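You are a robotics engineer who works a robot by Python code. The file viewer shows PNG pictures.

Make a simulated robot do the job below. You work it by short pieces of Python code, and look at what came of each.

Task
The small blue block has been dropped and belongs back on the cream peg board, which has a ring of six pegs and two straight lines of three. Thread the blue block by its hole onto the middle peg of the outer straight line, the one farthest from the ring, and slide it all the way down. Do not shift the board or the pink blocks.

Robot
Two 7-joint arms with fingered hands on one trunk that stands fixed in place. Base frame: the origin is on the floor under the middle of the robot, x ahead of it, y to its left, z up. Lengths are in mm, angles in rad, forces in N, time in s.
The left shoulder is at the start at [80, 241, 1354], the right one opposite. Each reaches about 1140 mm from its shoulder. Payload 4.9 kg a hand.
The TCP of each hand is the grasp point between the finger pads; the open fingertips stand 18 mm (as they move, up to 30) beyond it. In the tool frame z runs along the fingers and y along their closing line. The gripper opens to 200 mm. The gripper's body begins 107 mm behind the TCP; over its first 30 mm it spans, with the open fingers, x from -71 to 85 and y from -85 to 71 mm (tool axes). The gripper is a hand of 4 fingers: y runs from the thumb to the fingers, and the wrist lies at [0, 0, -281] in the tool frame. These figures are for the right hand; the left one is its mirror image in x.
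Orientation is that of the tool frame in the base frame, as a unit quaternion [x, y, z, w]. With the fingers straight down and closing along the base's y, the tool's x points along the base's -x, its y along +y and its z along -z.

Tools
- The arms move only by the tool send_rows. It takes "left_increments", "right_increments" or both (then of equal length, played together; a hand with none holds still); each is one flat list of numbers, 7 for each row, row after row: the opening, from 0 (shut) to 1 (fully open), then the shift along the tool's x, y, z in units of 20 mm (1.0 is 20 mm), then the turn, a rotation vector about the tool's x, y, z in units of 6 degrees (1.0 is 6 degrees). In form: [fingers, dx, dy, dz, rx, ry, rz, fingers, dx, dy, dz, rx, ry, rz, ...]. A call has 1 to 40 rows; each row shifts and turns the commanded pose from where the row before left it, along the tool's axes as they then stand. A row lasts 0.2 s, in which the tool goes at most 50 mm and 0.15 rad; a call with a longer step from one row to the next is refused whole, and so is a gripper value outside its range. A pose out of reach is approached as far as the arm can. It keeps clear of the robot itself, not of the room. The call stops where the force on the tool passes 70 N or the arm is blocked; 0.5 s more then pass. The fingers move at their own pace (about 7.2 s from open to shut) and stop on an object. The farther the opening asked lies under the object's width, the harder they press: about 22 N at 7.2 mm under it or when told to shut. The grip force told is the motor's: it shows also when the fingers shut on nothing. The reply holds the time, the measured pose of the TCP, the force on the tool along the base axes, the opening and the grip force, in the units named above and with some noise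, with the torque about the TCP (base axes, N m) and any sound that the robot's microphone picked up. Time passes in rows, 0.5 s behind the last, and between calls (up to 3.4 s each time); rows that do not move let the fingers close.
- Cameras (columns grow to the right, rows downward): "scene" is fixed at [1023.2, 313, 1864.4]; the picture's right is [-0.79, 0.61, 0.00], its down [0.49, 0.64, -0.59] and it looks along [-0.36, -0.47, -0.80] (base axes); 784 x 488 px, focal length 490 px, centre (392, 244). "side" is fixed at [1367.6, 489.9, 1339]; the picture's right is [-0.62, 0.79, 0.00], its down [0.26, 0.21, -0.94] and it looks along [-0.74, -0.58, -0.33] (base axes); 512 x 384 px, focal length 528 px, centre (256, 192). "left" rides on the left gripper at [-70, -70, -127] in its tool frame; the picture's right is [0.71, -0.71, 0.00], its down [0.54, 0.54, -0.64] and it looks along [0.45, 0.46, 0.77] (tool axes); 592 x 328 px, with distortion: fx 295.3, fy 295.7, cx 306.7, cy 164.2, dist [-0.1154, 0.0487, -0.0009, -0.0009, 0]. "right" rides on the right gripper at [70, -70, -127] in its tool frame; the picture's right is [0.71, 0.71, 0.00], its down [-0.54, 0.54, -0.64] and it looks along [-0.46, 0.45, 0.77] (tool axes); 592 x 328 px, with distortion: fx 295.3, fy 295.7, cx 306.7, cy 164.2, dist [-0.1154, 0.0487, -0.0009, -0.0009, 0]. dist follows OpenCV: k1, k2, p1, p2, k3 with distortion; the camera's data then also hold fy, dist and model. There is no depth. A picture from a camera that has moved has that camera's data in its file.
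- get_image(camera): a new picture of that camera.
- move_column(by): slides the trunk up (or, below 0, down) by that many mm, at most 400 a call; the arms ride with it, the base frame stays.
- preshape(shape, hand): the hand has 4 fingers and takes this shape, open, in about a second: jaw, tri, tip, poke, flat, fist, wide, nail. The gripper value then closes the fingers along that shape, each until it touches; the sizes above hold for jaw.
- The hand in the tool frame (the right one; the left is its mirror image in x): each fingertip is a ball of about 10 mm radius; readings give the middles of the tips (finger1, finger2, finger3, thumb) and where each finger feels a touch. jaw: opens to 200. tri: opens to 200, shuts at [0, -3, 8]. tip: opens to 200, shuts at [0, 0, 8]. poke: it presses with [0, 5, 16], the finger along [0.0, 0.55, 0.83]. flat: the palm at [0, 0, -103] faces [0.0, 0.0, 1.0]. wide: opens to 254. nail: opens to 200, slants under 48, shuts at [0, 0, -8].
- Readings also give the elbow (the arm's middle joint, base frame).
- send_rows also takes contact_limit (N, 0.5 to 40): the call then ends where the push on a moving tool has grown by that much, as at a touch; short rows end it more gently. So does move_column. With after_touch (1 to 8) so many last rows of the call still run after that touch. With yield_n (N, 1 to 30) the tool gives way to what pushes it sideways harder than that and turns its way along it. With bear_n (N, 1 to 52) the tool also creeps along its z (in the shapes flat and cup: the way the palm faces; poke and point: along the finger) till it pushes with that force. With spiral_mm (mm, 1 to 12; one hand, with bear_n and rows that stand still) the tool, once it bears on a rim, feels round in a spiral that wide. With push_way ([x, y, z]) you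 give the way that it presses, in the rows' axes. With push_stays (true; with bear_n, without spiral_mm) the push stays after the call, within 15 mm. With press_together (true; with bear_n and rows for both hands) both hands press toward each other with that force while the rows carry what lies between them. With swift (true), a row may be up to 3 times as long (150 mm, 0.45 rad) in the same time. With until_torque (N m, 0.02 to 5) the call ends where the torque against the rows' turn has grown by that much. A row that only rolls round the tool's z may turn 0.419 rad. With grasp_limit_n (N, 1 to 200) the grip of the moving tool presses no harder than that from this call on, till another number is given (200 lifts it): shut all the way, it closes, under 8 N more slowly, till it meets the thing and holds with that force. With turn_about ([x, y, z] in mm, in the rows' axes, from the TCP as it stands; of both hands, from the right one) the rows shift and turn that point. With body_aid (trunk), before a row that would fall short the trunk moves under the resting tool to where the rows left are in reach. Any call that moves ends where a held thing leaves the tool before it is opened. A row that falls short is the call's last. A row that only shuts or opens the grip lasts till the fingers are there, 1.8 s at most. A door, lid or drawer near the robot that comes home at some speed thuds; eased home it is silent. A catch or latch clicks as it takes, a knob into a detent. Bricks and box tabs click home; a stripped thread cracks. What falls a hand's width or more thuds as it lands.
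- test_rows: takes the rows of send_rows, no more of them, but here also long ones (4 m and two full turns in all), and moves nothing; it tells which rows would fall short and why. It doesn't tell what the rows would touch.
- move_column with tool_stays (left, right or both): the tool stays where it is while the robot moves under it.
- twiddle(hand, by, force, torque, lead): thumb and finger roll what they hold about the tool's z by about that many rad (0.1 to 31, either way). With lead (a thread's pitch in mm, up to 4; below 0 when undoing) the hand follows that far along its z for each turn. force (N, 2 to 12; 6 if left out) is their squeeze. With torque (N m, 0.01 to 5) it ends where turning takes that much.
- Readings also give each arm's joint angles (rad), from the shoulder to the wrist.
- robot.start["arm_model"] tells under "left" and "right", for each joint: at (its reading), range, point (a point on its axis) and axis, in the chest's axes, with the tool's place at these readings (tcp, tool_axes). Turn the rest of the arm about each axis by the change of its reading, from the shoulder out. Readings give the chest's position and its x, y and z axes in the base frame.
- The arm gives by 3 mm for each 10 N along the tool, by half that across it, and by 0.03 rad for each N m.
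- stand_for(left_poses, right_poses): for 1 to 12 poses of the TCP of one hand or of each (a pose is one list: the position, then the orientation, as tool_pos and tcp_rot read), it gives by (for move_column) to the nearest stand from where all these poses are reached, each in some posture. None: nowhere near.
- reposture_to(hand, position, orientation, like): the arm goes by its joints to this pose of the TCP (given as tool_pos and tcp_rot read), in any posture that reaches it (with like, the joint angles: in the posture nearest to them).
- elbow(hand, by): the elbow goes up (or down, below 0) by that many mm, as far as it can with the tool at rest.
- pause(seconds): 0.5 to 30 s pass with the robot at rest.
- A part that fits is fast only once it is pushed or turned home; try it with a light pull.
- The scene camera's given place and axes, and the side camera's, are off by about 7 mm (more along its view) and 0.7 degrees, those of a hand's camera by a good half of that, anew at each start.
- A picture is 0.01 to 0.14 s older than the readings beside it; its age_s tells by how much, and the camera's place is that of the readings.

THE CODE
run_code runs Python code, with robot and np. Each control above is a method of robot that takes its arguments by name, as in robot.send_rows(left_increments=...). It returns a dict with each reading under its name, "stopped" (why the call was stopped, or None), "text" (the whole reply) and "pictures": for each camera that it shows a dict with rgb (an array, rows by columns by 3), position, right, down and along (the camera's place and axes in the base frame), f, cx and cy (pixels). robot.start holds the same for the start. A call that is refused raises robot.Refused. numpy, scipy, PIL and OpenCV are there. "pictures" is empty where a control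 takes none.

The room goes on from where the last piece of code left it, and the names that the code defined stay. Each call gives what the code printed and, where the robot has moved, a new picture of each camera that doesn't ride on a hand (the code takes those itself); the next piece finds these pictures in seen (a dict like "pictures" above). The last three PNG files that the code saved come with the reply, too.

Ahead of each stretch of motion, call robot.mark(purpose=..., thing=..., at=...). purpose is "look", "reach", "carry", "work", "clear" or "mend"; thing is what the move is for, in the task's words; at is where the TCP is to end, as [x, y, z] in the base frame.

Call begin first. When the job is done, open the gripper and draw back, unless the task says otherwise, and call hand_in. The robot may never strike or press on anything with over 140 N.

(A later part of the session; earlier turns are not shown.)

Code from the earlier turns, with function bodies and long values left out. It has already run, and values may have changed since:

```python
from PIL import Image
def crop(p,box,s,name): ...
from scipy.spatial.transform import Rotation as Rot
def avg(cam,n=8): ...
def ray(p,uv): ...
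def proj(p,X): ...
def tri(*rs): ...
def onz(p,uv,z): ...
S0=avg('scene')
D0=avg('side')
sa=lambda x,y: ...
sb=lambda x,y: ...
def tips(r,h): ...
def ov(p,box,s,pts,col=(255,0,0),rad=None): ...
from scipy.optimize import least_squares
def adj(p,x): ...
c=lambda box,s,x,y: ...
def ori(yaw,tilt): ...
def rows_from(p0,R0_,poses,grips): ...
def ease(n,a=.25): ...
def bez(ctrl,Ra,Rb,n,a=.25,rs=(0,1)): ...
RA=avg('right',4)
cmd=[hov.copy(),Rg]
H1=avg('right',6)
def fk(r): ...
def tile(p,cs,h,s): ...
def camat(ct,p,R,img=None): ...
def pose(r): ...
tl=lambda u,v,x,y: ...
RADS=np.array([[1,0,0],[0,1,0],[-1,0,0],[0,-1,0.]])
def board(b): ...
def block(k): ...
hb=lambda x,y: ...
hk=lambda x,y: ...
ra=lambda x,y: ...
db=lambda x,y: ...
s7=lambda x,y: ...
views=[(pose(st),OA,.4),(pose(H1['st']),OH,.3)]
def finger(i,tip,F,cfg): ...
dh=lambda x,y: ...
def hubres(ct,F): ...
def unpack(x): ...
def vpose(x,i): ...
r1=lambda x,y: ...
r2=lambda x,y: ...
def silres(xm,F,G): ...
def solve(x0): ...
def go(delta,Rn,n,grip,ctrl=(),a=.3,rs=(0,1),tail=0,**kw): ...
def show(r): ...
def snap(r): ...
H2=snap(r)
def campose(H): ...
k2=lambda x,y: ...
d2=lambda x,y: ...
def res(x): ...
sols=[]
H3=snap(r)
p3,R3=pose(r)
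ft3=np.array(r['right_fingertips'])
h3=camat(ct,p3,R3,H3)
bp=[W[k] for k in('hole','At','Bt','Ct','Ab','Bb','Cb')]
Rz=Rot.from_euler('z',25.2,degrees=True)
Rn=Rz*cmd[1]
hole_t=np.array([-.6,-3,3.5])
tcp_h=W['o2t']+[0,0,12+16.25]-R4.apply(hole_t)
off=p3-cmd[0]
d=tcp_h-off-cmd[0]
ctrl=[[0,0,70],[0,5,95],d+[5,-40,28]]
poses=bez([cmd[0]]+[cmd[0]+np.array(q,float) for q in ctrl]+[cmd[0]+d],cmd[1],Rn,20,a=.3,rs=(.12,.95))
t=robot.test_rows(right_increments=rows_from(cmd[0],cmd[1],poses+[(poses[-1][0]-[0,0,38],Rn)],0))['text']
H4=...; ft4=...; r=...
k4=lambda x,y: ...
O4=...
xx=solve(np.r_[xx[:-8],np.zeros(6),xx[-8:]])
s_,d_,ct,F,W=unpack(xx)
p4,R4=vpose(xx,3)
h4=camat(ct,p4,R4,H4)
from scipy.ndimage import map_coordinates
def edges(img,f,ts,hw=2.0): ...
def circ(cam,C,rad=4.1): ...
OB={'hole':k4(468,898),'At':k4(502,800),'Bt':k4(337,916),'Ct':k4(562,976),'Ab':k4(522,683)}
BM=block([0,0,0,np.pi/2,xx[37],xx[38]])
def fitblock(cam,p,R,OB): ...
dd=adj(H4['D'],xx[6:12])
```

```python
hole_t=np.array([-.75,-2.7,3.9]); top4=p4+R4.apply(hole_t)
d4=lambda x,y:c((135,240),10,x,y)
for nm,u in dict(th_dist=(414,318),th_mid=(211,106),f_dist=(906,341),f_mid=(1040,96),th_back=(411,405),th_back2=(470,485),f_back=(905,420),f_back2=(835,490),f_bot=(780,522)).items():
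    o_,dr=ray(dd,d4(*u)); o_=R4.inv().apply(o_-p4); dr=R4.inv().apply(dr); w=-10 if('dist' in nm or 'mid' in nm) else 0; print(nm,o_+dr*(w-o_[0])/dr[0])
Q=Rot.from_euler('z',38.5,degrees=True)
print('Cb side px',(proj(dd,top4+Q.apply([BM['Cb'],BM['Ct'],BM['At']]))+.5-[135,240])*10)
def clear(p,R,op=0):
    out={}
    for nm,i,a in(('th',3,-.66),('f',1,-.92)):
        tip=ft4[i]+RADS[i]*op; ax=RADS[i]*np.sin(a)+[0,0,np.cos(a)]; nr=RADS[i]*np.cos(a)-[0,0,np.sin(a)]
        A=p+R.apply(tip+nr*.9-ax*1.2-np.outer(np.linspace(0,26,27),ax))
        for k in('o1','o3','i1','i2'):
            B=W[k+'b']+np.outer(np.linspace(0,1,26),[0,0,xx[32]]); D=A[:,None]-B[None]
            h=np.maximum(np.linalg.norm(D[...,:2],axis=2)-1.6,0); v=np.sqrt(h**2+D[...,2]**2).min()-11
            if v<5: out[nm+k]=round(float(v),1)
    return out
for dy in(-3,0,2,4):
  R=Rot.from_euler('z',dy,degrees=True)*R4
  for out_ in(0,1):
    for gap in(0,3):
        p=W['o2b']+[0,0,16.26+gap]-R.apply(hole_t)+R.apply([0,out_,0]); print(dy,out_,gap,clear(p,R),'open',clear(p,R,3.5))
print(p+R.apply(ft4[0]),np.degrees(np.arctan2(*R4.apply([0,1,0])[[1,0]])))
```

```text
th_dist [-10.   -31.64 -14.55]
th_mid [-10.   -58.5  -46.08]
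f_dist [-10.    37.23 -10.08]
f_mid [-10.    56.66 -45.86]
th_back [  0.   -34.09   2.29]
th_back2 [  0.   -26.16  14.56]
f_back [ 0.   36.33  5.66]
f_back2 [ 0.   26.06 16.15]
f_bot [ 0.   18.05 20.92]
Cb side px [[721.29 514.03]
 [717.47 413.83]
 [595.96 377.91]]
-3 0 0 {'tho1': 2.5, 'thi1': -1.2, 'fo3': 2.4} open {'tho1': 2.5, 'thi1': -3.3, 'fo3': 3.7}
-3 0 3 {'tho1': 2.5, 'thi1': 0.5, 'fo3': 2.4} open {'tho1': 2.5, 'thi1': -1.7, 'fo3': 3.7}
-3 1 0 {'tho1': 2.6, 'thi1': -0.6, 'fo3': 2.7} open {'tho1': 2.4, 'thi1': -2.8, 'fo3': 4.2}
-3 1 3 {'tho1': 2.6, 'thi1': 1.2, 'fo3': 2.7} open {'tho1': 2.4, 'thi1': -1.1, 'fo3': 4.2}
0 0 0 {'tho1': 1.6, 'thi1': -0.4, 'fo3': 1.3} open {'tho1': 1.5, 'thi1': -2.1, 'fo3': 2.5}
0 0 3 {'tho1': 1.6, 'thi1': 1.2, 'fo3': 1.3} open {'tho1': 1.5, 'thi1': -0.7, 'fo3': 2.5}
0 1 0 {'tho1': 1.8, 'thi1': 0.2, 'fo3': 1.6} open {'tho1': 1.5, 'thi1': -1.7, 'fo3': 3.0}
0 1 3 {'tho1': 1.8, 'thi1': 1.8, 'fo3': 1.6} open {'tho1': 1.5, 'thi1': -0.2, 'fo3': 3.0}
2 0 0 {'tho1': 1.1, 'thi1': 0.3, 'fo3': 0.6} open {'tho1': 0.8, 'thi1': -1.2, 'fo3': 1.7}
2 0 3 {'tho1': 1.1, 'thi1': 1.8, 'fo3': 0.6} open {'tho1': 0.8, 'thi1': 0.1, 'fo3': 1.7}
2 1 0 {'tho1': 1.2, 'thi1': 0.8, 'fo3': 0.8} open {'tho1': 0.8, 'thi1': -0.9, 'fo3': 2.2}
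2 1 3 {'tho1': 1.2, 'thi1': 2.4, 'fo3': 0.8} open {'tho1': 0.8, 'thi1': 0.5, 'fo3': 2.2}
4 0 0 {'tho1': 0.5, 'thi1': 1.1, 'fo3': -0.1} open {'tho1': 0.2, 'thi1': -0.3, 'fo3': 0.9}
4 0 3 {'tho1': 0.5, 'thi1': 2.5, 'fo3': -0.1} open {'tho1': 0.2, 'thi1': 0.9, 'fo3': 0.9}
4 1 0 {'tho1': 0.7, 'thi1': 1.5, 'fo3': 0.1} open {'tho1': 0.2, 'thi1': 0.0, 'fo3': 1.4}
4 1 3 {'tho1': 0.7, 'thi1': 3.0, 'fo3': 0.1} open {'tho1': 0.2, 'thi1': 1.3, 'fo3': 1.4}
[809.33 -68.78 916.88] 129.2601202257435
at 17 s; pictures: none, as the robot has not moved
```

```python
def locate(H,p,R,names=('i1','i2','i3','o3')):
    G=H['f32']@[.3,.59,.11]; p0_,R0_=p.copy(),R
    yy,xg=np.mgrid[:328,:592]
    def seg(cam,n): 
        a,b=proj(cam,np.array([W[n+'b'],W[n+'t']])); ra=[1.6*cam['f']/((W[n+e]-cam['position'])@cam['along']) for e in'bt']; return a,b,ra
    def dist(P_,a,b,ra):
        t=np.clip((P_-a)@(b-a)/((b-a)@(b-a)),0,1); return np.linalg.norm(P_-a-t[:,None]*(b-a),axis=1)-(ra[0]+t*(ra[1]-ra[0]))
    PP=np.c_[xg.ravel(),yy.ravel()].astype(float); F_=H['f32'].reshape(-1,3); ok=(F_[:,2]-F_[:,1]<6)&(F_[:,0]-F_[:,1]<12)
    v=np.zeros(6)
    for mg,bl in((8,2.),(3,.5),(2.5,.45)):
        cam=camat(ct,p0_+v[:3],Rot.from_rotvec(v[3:])*R0_); M=[]
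        for n in names:
            m=(dist(PP,*seg(cam,n))<mg)&ok; g_=G.ravel()[m]; lo,hi=np.percentile(g_,10),np.percentile(g_,85); M.append((PP[m],np.clip(((g_-lo)/(hi-lo)-.25)/.5,0,1)))
        def f(v):
            cam=camat(ct,p0_+v[:3],Rot.from_rotvec(v[3:])*R0_)
            return np.concatenate([(1/(1+np.exp(-dist(P_,*seg(cam,n))/bl))-g_)/.5 for n,(P_,g_) in zip(names,M)]+[v[:3]/3,v[3:]/.002])
        v=least_squares(f,v,x_scale=[1,1,1,.005,.005,.005]).x
    return p0_+v[:3],Rot.from_rotvec(v[3:])*R0_
print(locate(H4,*pose(H4['st']))[0],p4)
def check(r,names=('i1','i2','i3','o3')):
    H=snap(r); p,R=pose(r); p,R=locate(H,p+[-.7,.7,.5],R,names); h=camat(ct,p,R,H); top=p+R.apply(hole_t)
    C,rad,sd=circ(h,top,4.2)
    print('tcp',p,'campose',campose(H)[0],'hole',C,rad,'peg-hole',W['o2t']-C,'gap to board',C[2]-16.26-W['o2b'][2],'yaw',np.degrees(np.arctan2(*R.apply([0,1,0])[[1,0]])),clear(p,R))
    Image.fromarray(ov(h,(220,20,400,200),6,[W[k] for k in W if k[0] in 'oip']+[top])).save('a.png')
    Image.fromarray(ov(adj(H['D'],xx[6:12]),(135,250,245,340),9,None)).save('b.png')
    return H,p,R,C
r=go([.2,-.8,-8.5],cmd[1],4,0,contact_limit=3)
H5,p5,R5,C5=check(r)
```

```text
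[897.22  13.19 971.08] [897.2   13.22 970.79]
stopped: None
time: 18.2
right_tool_pos: [896.4, 12.6, 962.4]
right_tcp_rot: [-0.334, 0.94, 0.025, 0.06]
right_wrist_force: [-0.1, -0.6, -0.5]
right_wrist_torque: [0.0, 0.05, 0.02]
right_grip_width: 15.3
right_grasp_force: 5.8
right_shape: tip
right_fingertips: [[121.1, 0.3, 5.2], [0.4, 17.1, 8.1], [-116.3, 0.2, 6.6], [-0.4, -17.2, 7.8]]
right_touch: [-, [-0.3, 10.2, 8.3], -, [-0.2, -10.0, 8.9]]
right_joint angles: [-0.681, 1.48, 1.681, 0.829, 1.67, 1.34, 0.716]
right_elbow: [452.5, 6.7, 1303.6]
right joints allow a turn about the tool's z of: [2.269, -3.665]
chest position: [7.7, 1.5, 1349.4]
tcp [896.92  12.51 962.94] campose [897.5   13.24 961.21] hole [899.59  11.2  959.15] 4.211712876464864 peg-hole [  0.4   -0.29 -19.05] gap to board 28.134991570628586 yaw 129.2674075023396 {}
at 18 s; pictures: scene, side, a.png, b.png
```

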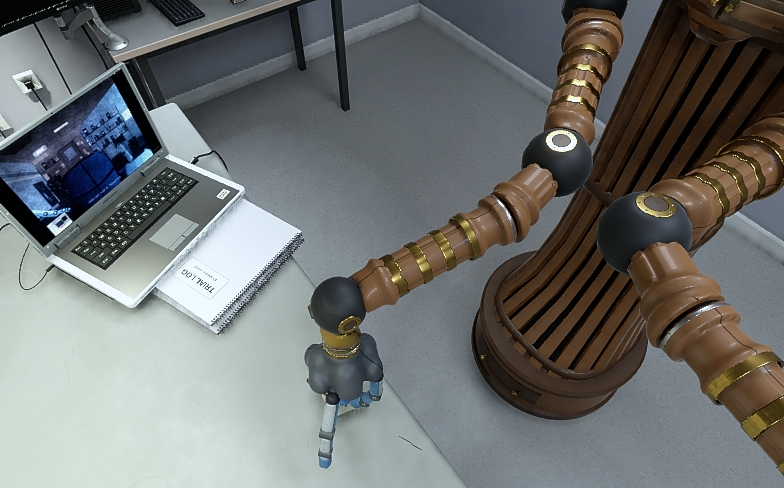

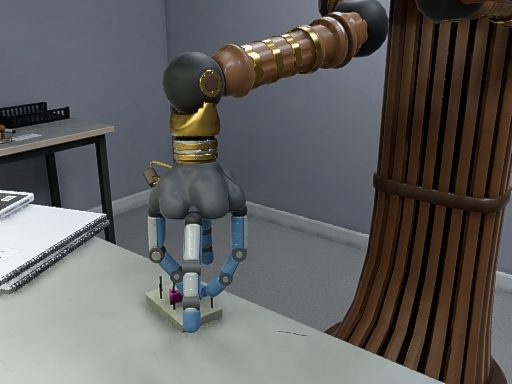

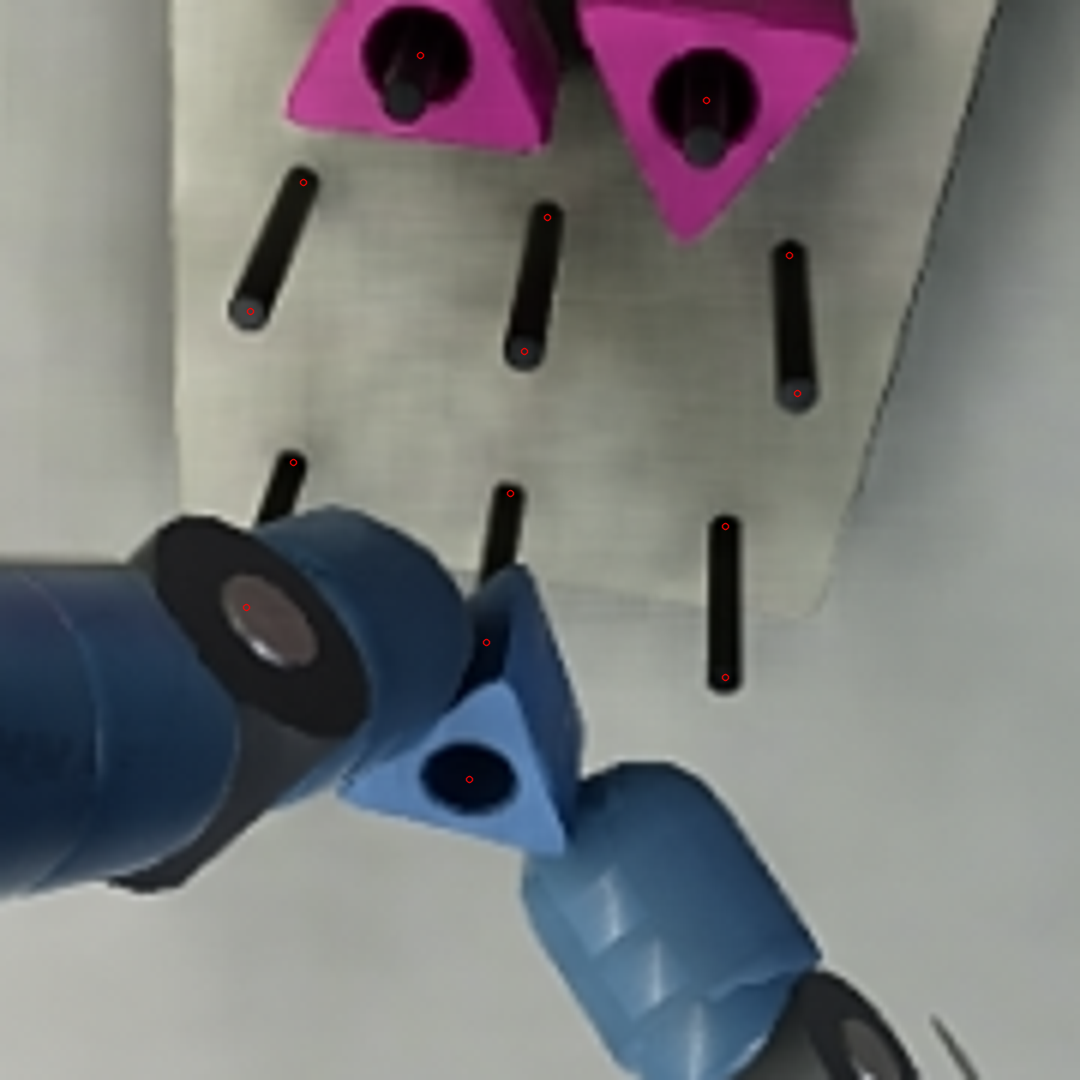

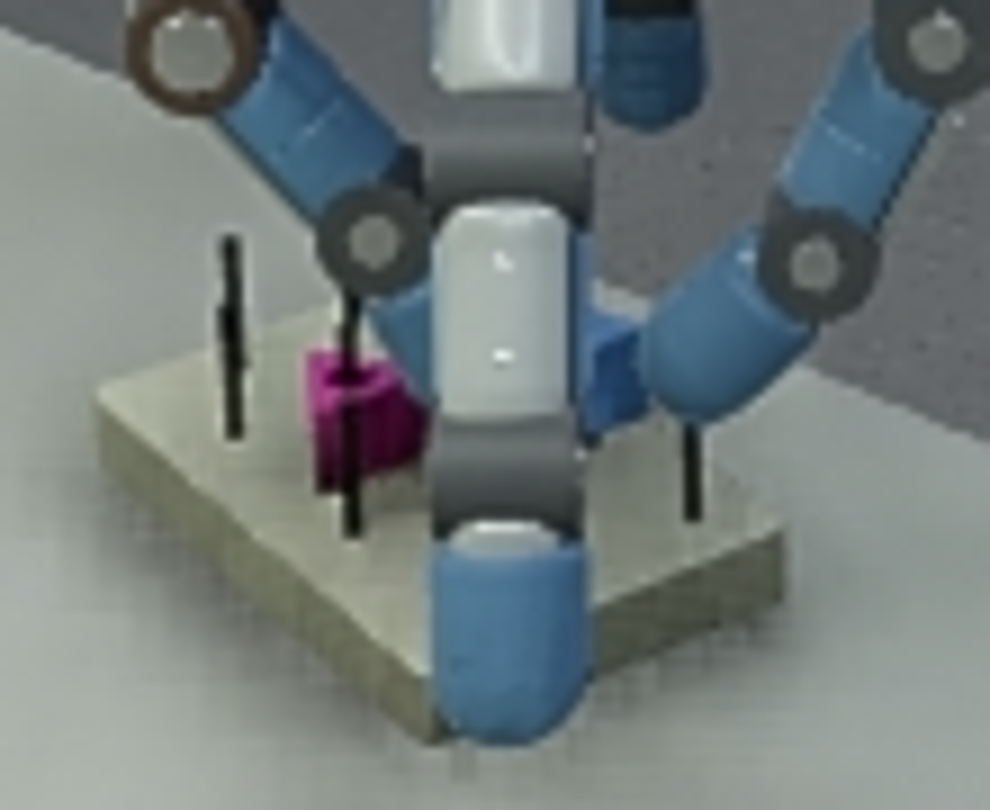

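```python
r=go([0.05,0,-20],cmd[1],7,0,contact_limit=2.5)
H6,p6,R6,C6=check(r)
```

```text
stopped: None
time: 20.0
right_tool_pos: [898.2, 12.3, 940.8]
right_tcp_rot: [-0.333, 0.941, 0.024, 0.06]
right_wrist_force: [0.6, 0.9, 0.7]
right_wrist_torque: [0.0, -0.01, -0.02]
right_grip_width: 15.3
right_grasp_force: 6.2
right_shape: tip
right_fingertips: [[121.1, 0.3, 5.2], [0.4, 17.1, 8.1], [-116.3, 0.2, 6.6], [-0.4, -17.2, 7.8]]
right_touch: [-, [-0.8, 9.8, 7.8], -, [-0.2, -9.1, 8.6]]
right_joint angles: [-0.668, 1.456, 1.689, 0.801, 1.677, 1.316, 0.726]
right_elbow: [454.6, -0.2, 1293.0]
right joints allow a turn about the tool's z of: [2.269, -3.665]
chest position: [7.6, 1.5, 1349.4]
tcp [897.61  11.92 942.25] campose [897.39  11.97 940.78] hole [900.29  10.65 938.46] 4.222494896232257 peg-hole [-0.31  0.26  1.64] gap to board 7.4449122879638026 yaw 129.2259369949477 {'tho1': 1.6, 'thi1': 3.5, 'fo3': 1.3}
at 20 s; pictures: scene, side, a.png, b.png
```

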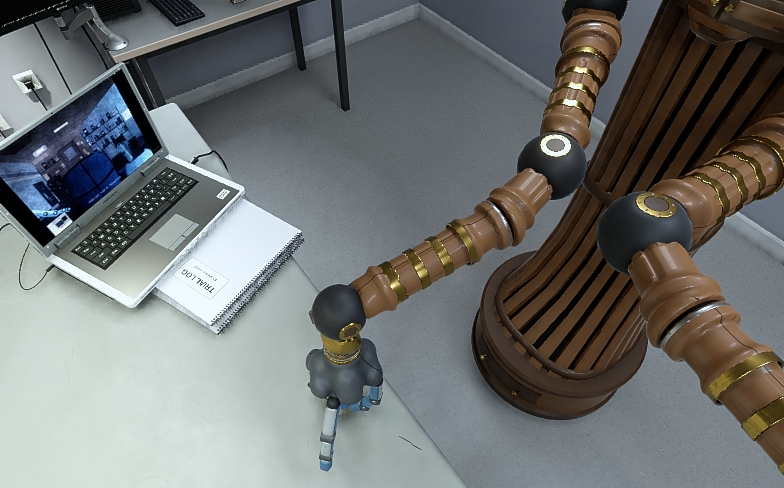

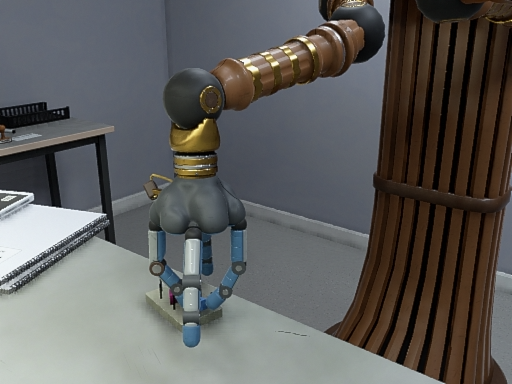

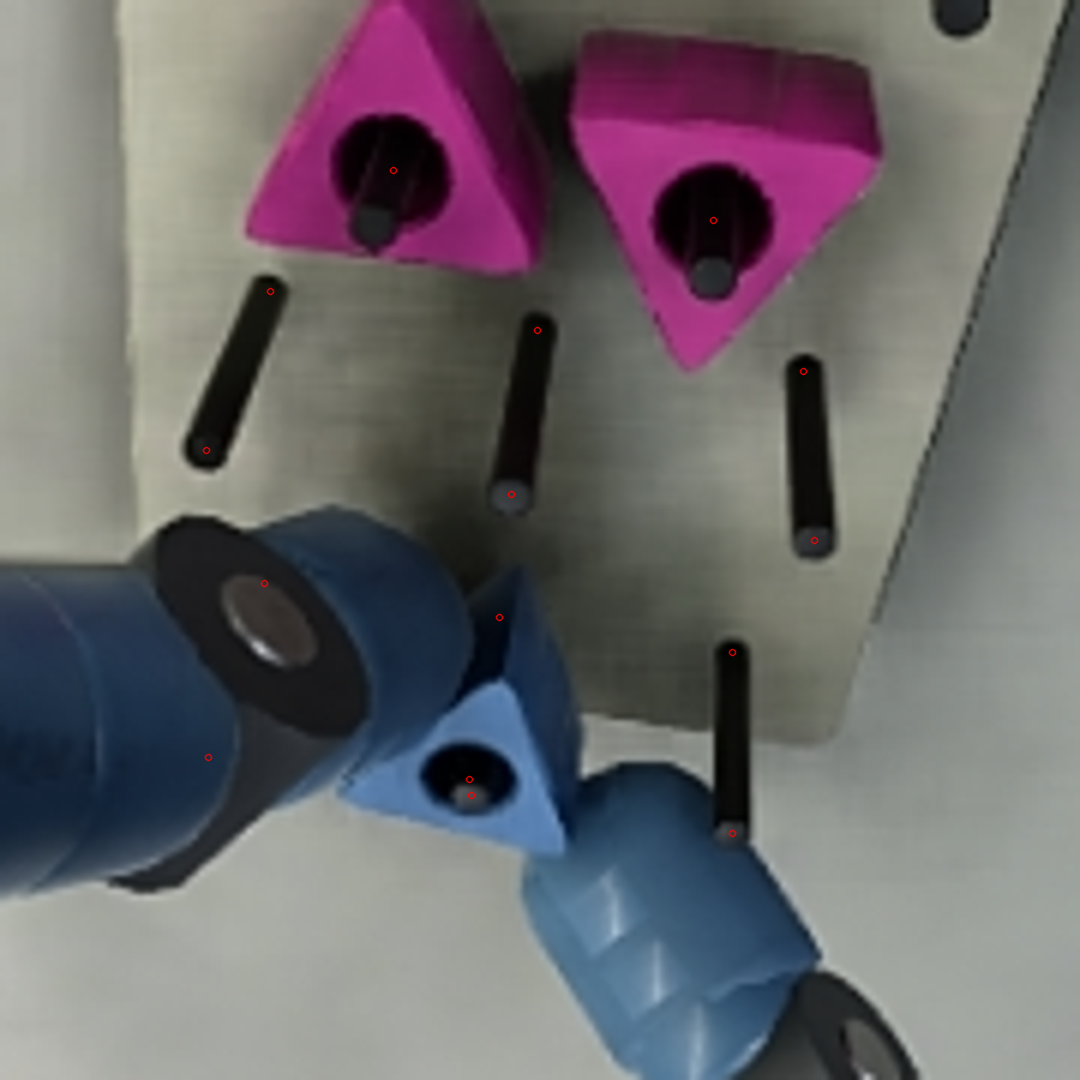

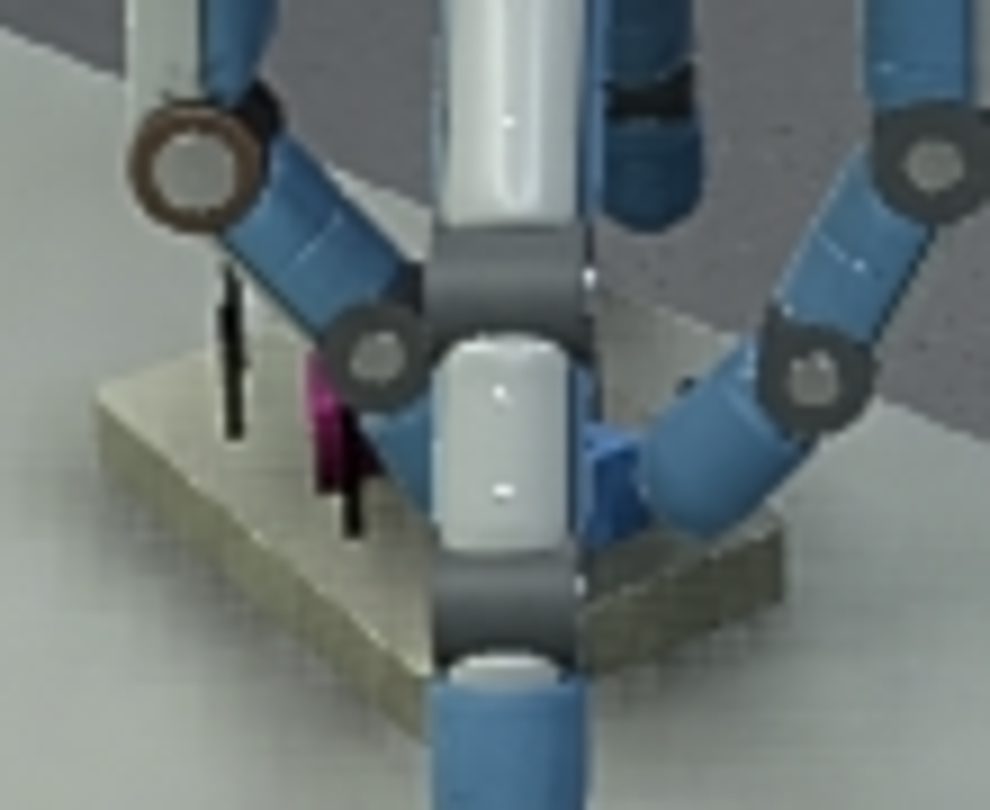

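```python
yd=R6.apply([0,1,0]); yd[2]=0
r=go(1.5*yd+[0,0,-6],cmd[1],4,0,contact_limit=2)
H7,p7,R7,C7=check(r,names=('i2','i3','i1','o3')); print(clear(p7,R7,3))
```

```text
stopped: None
time: 21.3
right_tool_pos: [896.3, 13.8, 936.6]
right_tcp_rot: [-0.334, 0.94, 0.024, 0.06]
right_wrist_force: [-0.2, -0.1, 1.1]
right_wrist_torque: [-0.01, 0.02, -0.01]
right_grip_width: 15.3
right_grasp_force: 6.9
right_shape: tip
right_fingertips: [[121.1, 0.3, 5.2], [0.4, 17.1, 8.1], [-116.3, 0.2, 6.6], [-0.4, -17.2, 7.8]]
right_touch: [-, [0.0, 10.1, 8.1], -, [0.1, -9.3, 8.0]]
right_joint angles: [-0.67, 1.45, 1.691, 0.801, 1.679, 1.311, 0.728]
right_elbow: [451.9, 1.0, 1289.9]
right joints allow a turn about the tool's z of: [2.094, -3.665]
chest position: [7.6, 1.5, 1349.4]
tcp [896.38  13.72 936.64] campose [896.21  14.51 935.55] hole [899.11  12.51 932.85] 4.294606630873115 peg-hole [ 0.88 -1.59  7.25] gap to board 1.8299448080176717 yaw 129.31379936268837 {'tho1': 1.7, 'thi1': 1.8, 'fo3': 2.0}
{'tho1': 1.3, 'thi1': 0.1, 'fo3': 3.3}
at 21 s; pictures: scene, side, a.png, b.png
```

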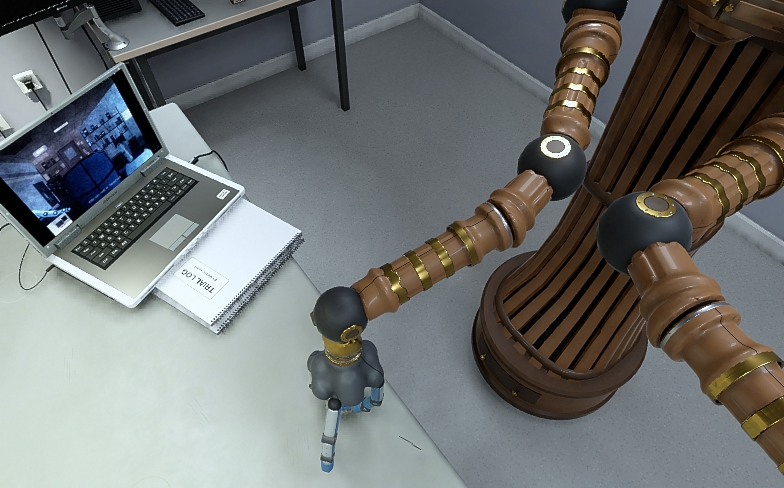

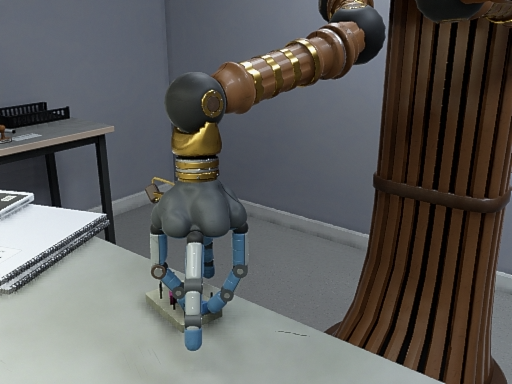

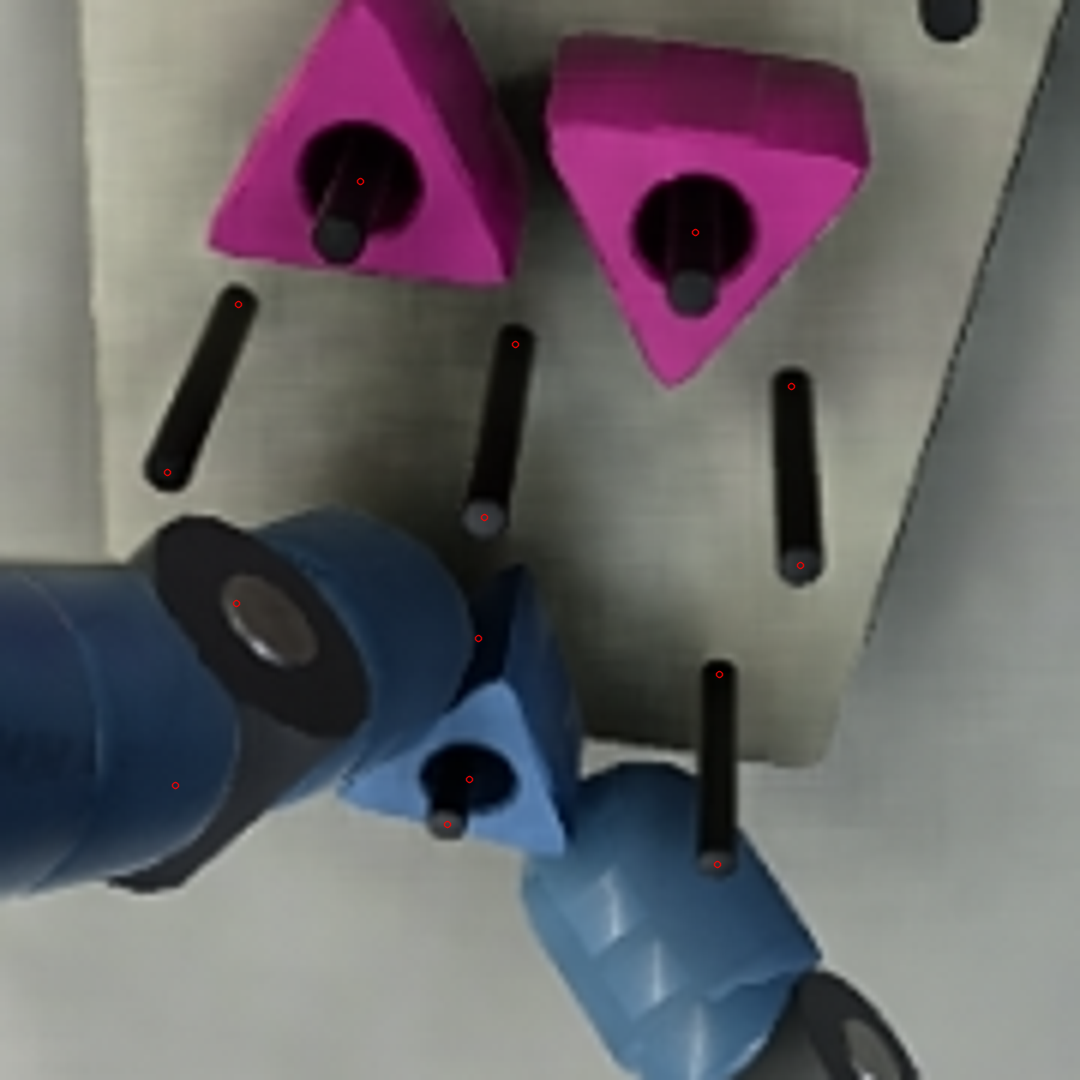

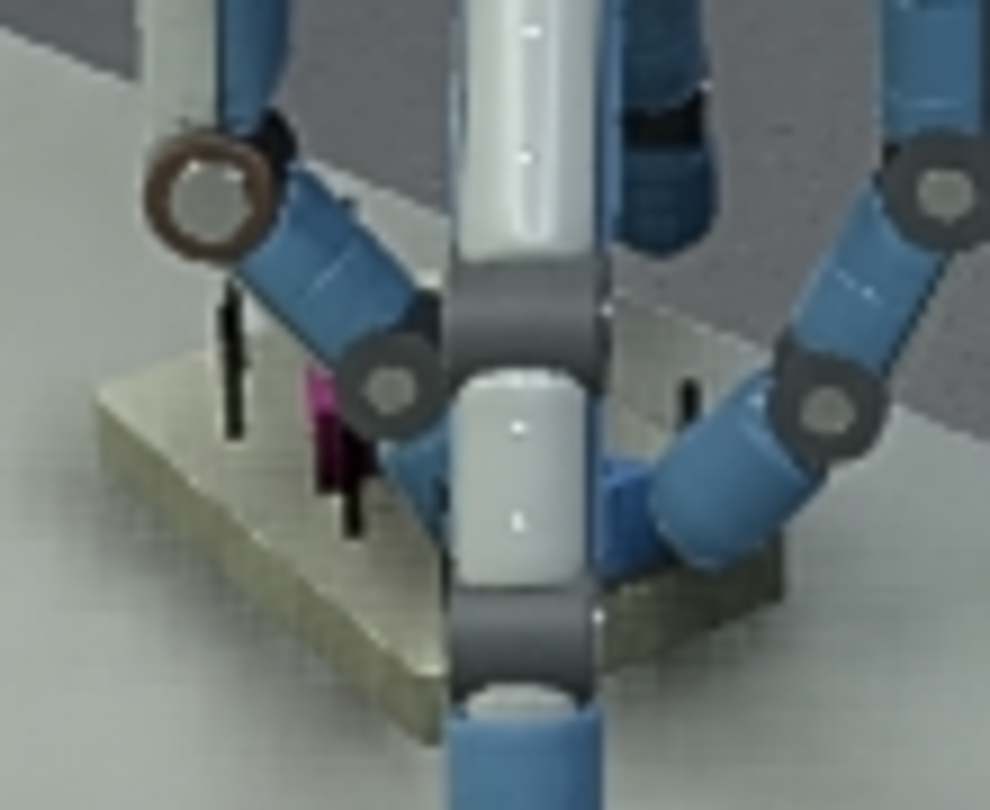

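```python
robot.mark(purpose='clear',thing='blue block',at=[float(v) for v in p7+[-70,-90,150]])
r=robot.send_rows(right_increments=[0.105,0,0,0,0,0,0]); show(r)
H8,p8,R8,C8=check(r)
```

```text
stopped: None
time: 22.4
right_tool_pos: [896.9, 12.7, 936.9]
right_tcp_rot: [-0.334, 0.94, 0.024, 0.06]
right_wrist_force: [-0.1, -0.3, 0.2]
right_mean force: [-0.21, -0.28, -0.06]
right_wrist_torque: [0.01, 0.0, 0.0]
right_grip_width: 19.3
right_grasp_force: 0.1
right_shape: tip
right_fingertips: [[131.2, 0.0, -2.0], [0.3, 19.4, 9.3], [-129.6, -0.6, -0.6], [-0.1, -20.2, 8.0]]
right_joint angles: [-0.668, 1.45, 1.691, 0.796, 1.679, 1.311, 0.73]
right_elbow: [454.0, 1.4, 1289.9]
right joints allow a turn about the tool's z of: [2.094, -3.665]
chest position: [7.6, 1.5, 1349.4]
tcp [897.04  13.47 935.64] campose [897.62  14.49 936.4 ] hole [899.45  11.09 931.84] 4.30766161302758 peg-hole [ 0.54 -0.17  8.26] gap to board 0.8232503542101313 yaw 129.1071861431028 {'tho1': 1.3, 'thi1': 0.9, 'fo3': 2.2}
at 22 s; pictures: scene, side, a.png, b.png
```

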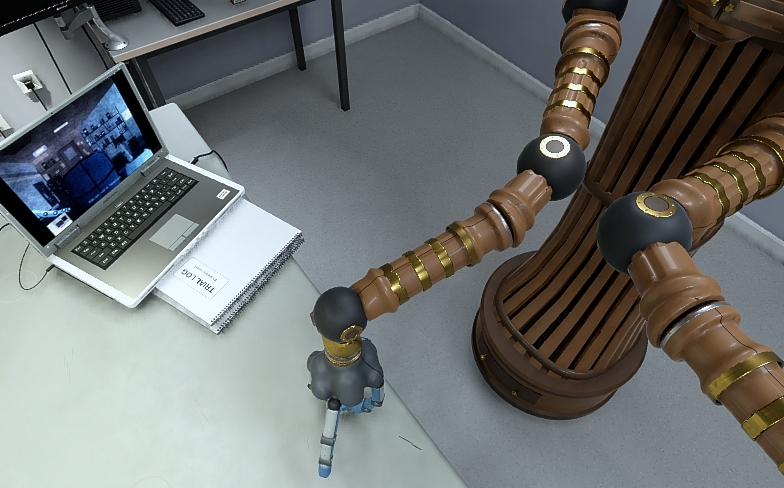

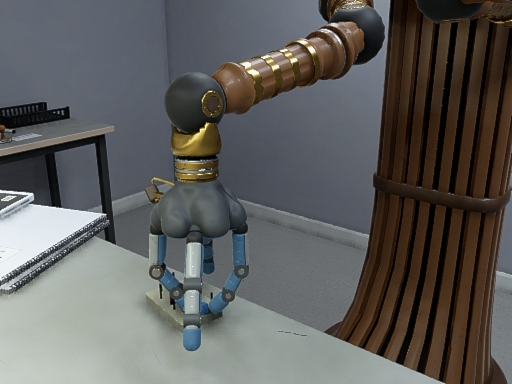

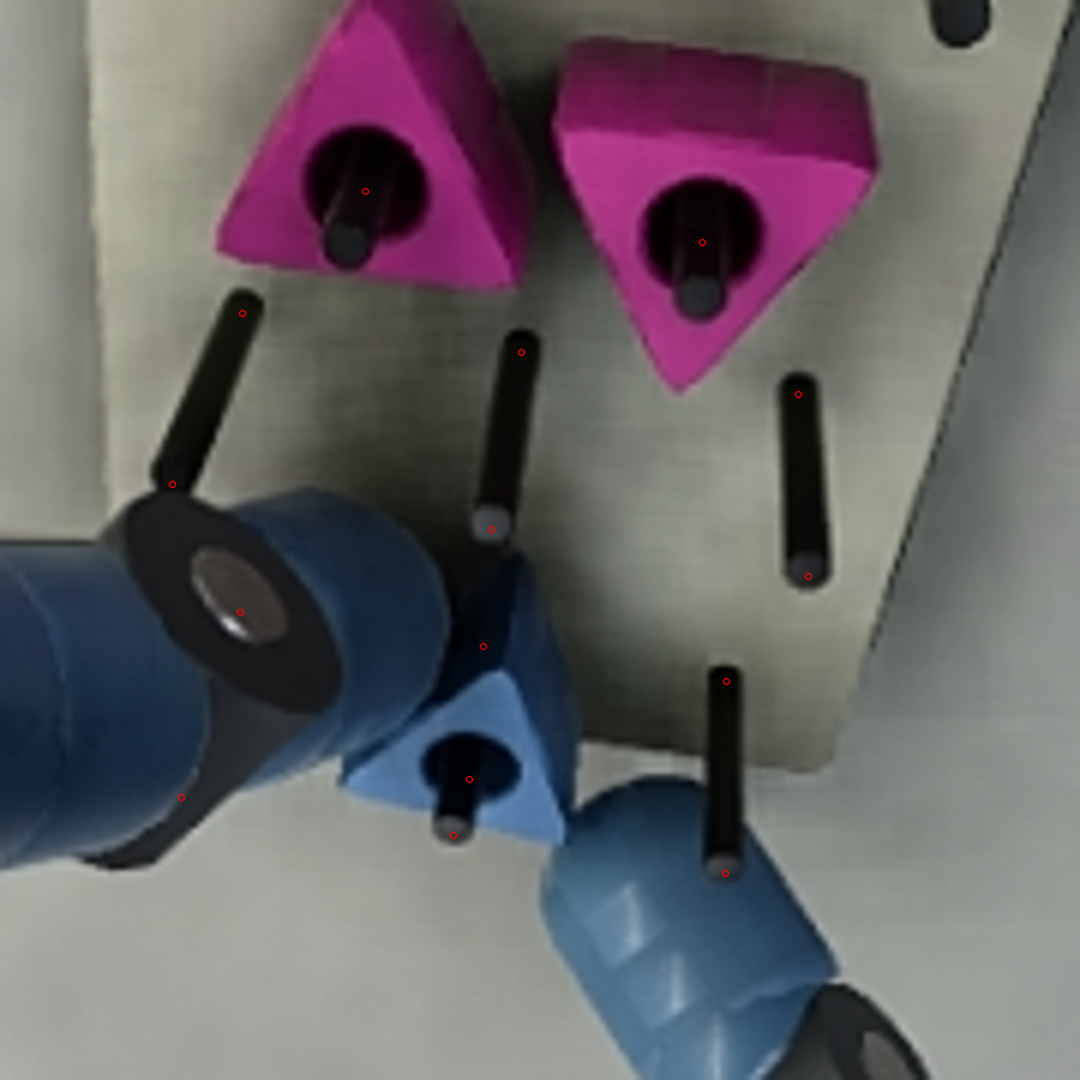

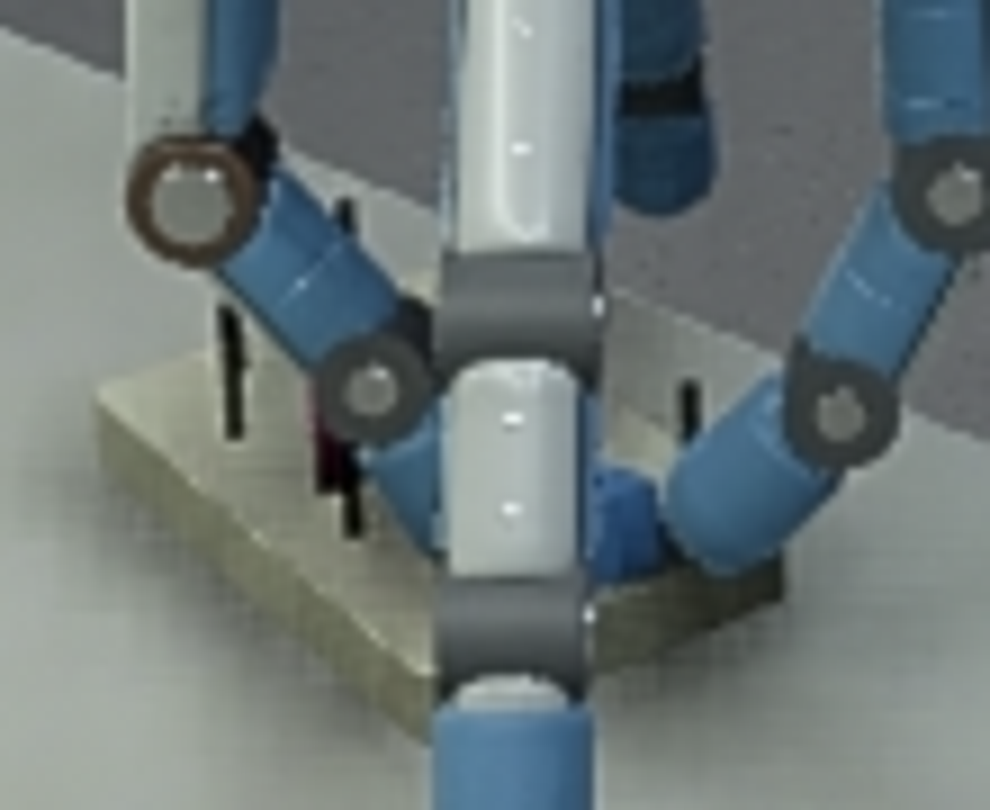

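```python
poses=[(cmd[0]+[0,0,z],cmd[1]) for z in(2,6,13,23,36)]
b0=poses[-1][0]; C=np.array([b0,b0+[0,0,70],b0+[-70,-90,114]])
poses+=[((1-t)**2*C[0]+2*t*(1-t)*C[1]+t*t*C[2],cmd[1]) for t in(.12,.26,.41,.55,.68,.79,.88,.94,.98,1)]
gr=[.105,.105,.105,.12,.14]+[.4]*10
RR=rows_from(cmd[0],cmd[1],poses,gr); t=robot.test_rows(right_increments=RR)['text']; print(t)
assert t.startswith('every')
robot.mark(purpose='clear',thing='blue block',at=[float(v) for v in poses[-1][0]])
r=robot.send_rows(right_increments=RR); cmd[0]=poses[-1][0]; show(r)
H9=snap(r)
Image.fromarray(np.hstack([ov(S0,(300,345,380,425),7,None),ov(H9['S'],(300,345,380,425),7,None)])).save('a.png')
Image.fromarray(np.hstack([ov(D0,(138,262,230,338),7,None),ov(adj(H9['D'],xx[6:12]),(138,262,230,338),7,[W['o2b']+[0,0,16.26]])])).save('b.png')
Image.fromarray(H9['rgb']).resize((1184,656),Image.BICUBIC).save('c.png')
```

```text
every row is in reach
right fingertips at the last pose, as now bent (base frame): [[725.0, -158.0, 1072.0], [814.0, -59.0, 1078.0], [925.0, 5.0, 1104.0], [840.0, -90.0, 1079.0]]
stopped: None
time: 25.9
right_tool_pos: [825.3, -76.4, 1087.1]
right_tcp_rot: [-0.334, 0.94, 0.023, 0.06]
right_wrist_force: [0.2, -0.5, -0.4]
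right_wrist_torque: [0.05, -0.01, 0.02]
right_grip_width: 79.4
right_grasp_force: 0.1
right_shape: tip
right_fingertips: [[144.3, -0.4, -11.1], [-0.4, 50.0, 8.2], [-144.3, 0.6, -13.3], [-0.3, -49.8, 8.2]]
right_joint angles: [-0.838, 1.637, 1.611, 1.346, 1.621, 1.497, 0.375]
right_elbow: [409.3, 61.8, 1375.9]
right joints allow a turn about the tool's z of: [2.618, -3.316]
chest position: [7.1, 1.5, 1349.0]
at 26 s; pictures: scene, side, a.png, b.png, c.png
```

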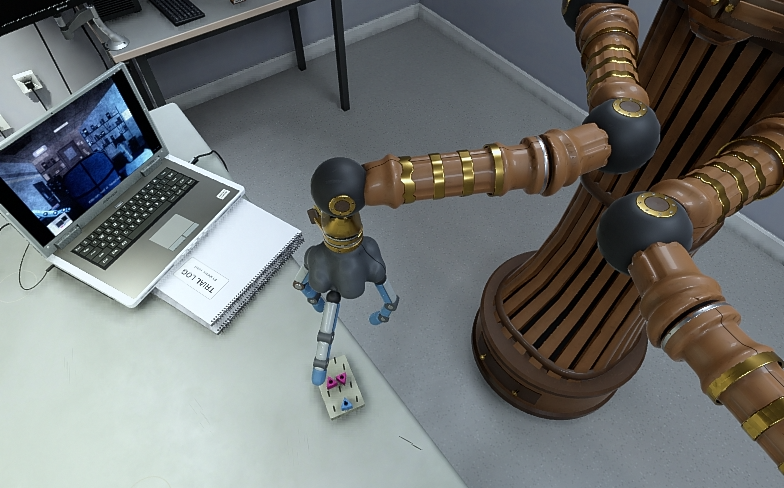

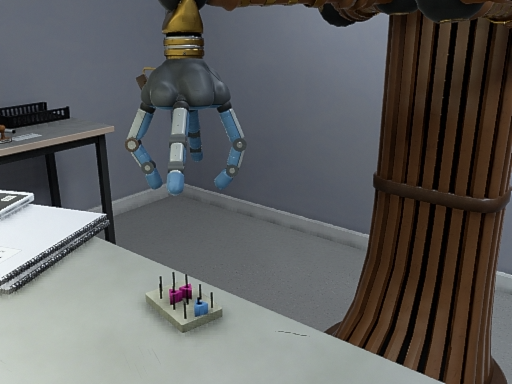

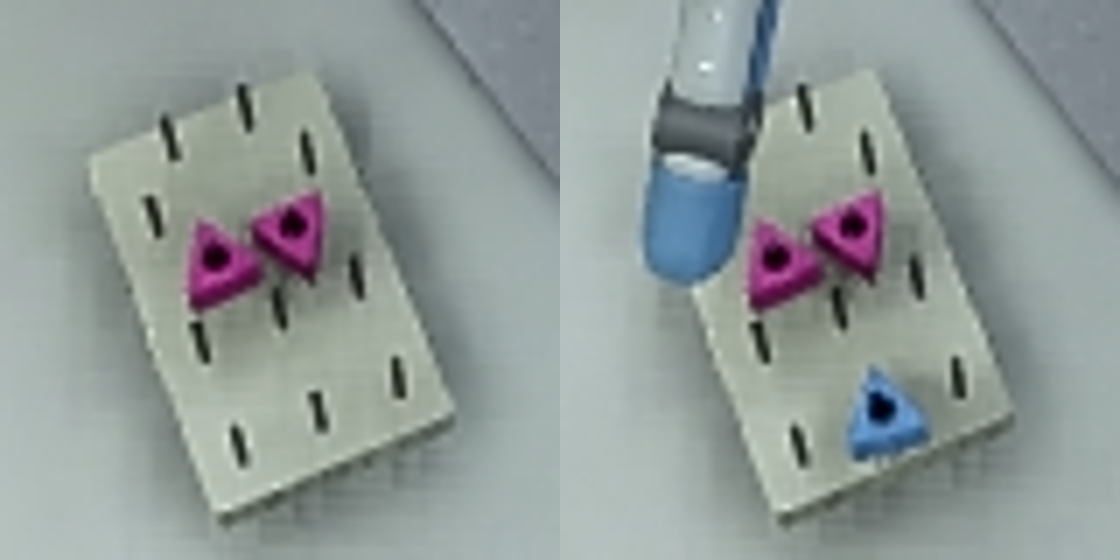

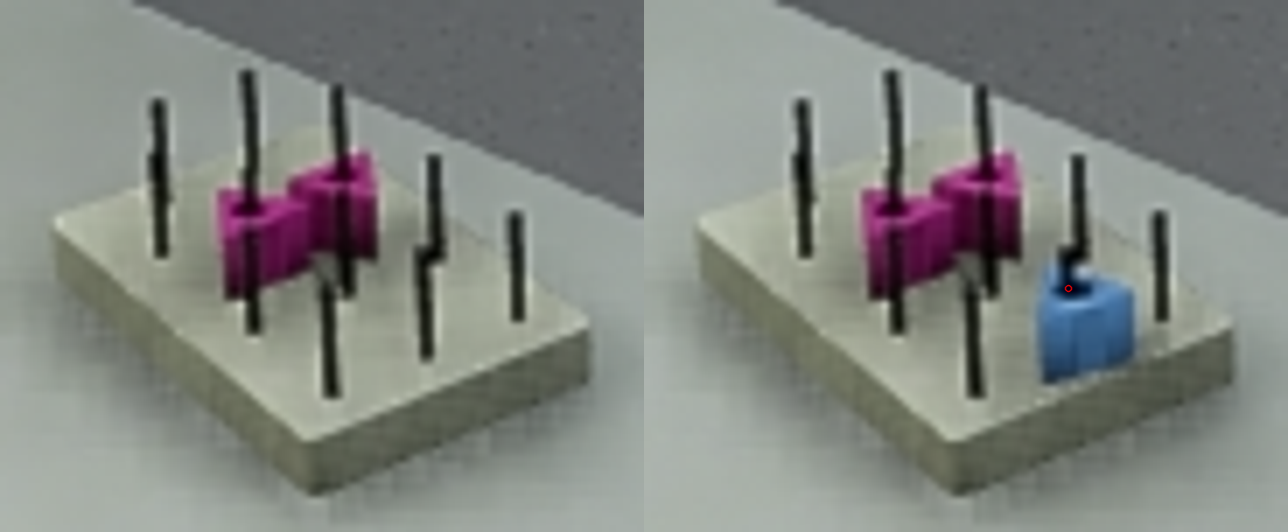

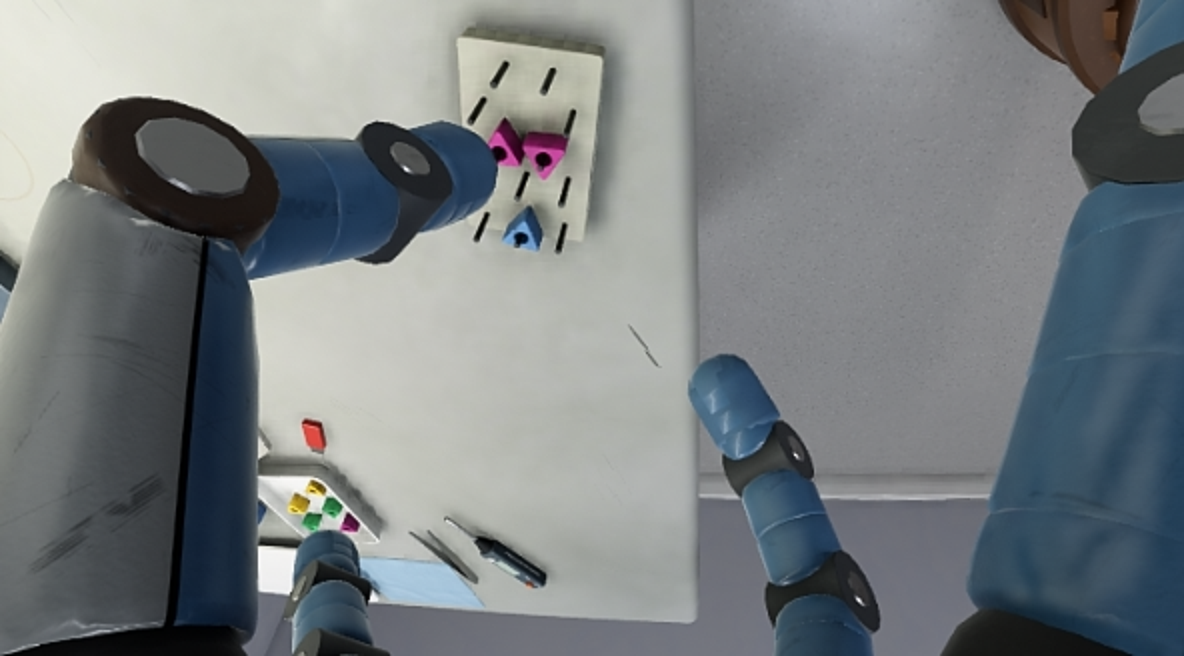

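Request:
hand_in()

```text
Handed in.
```

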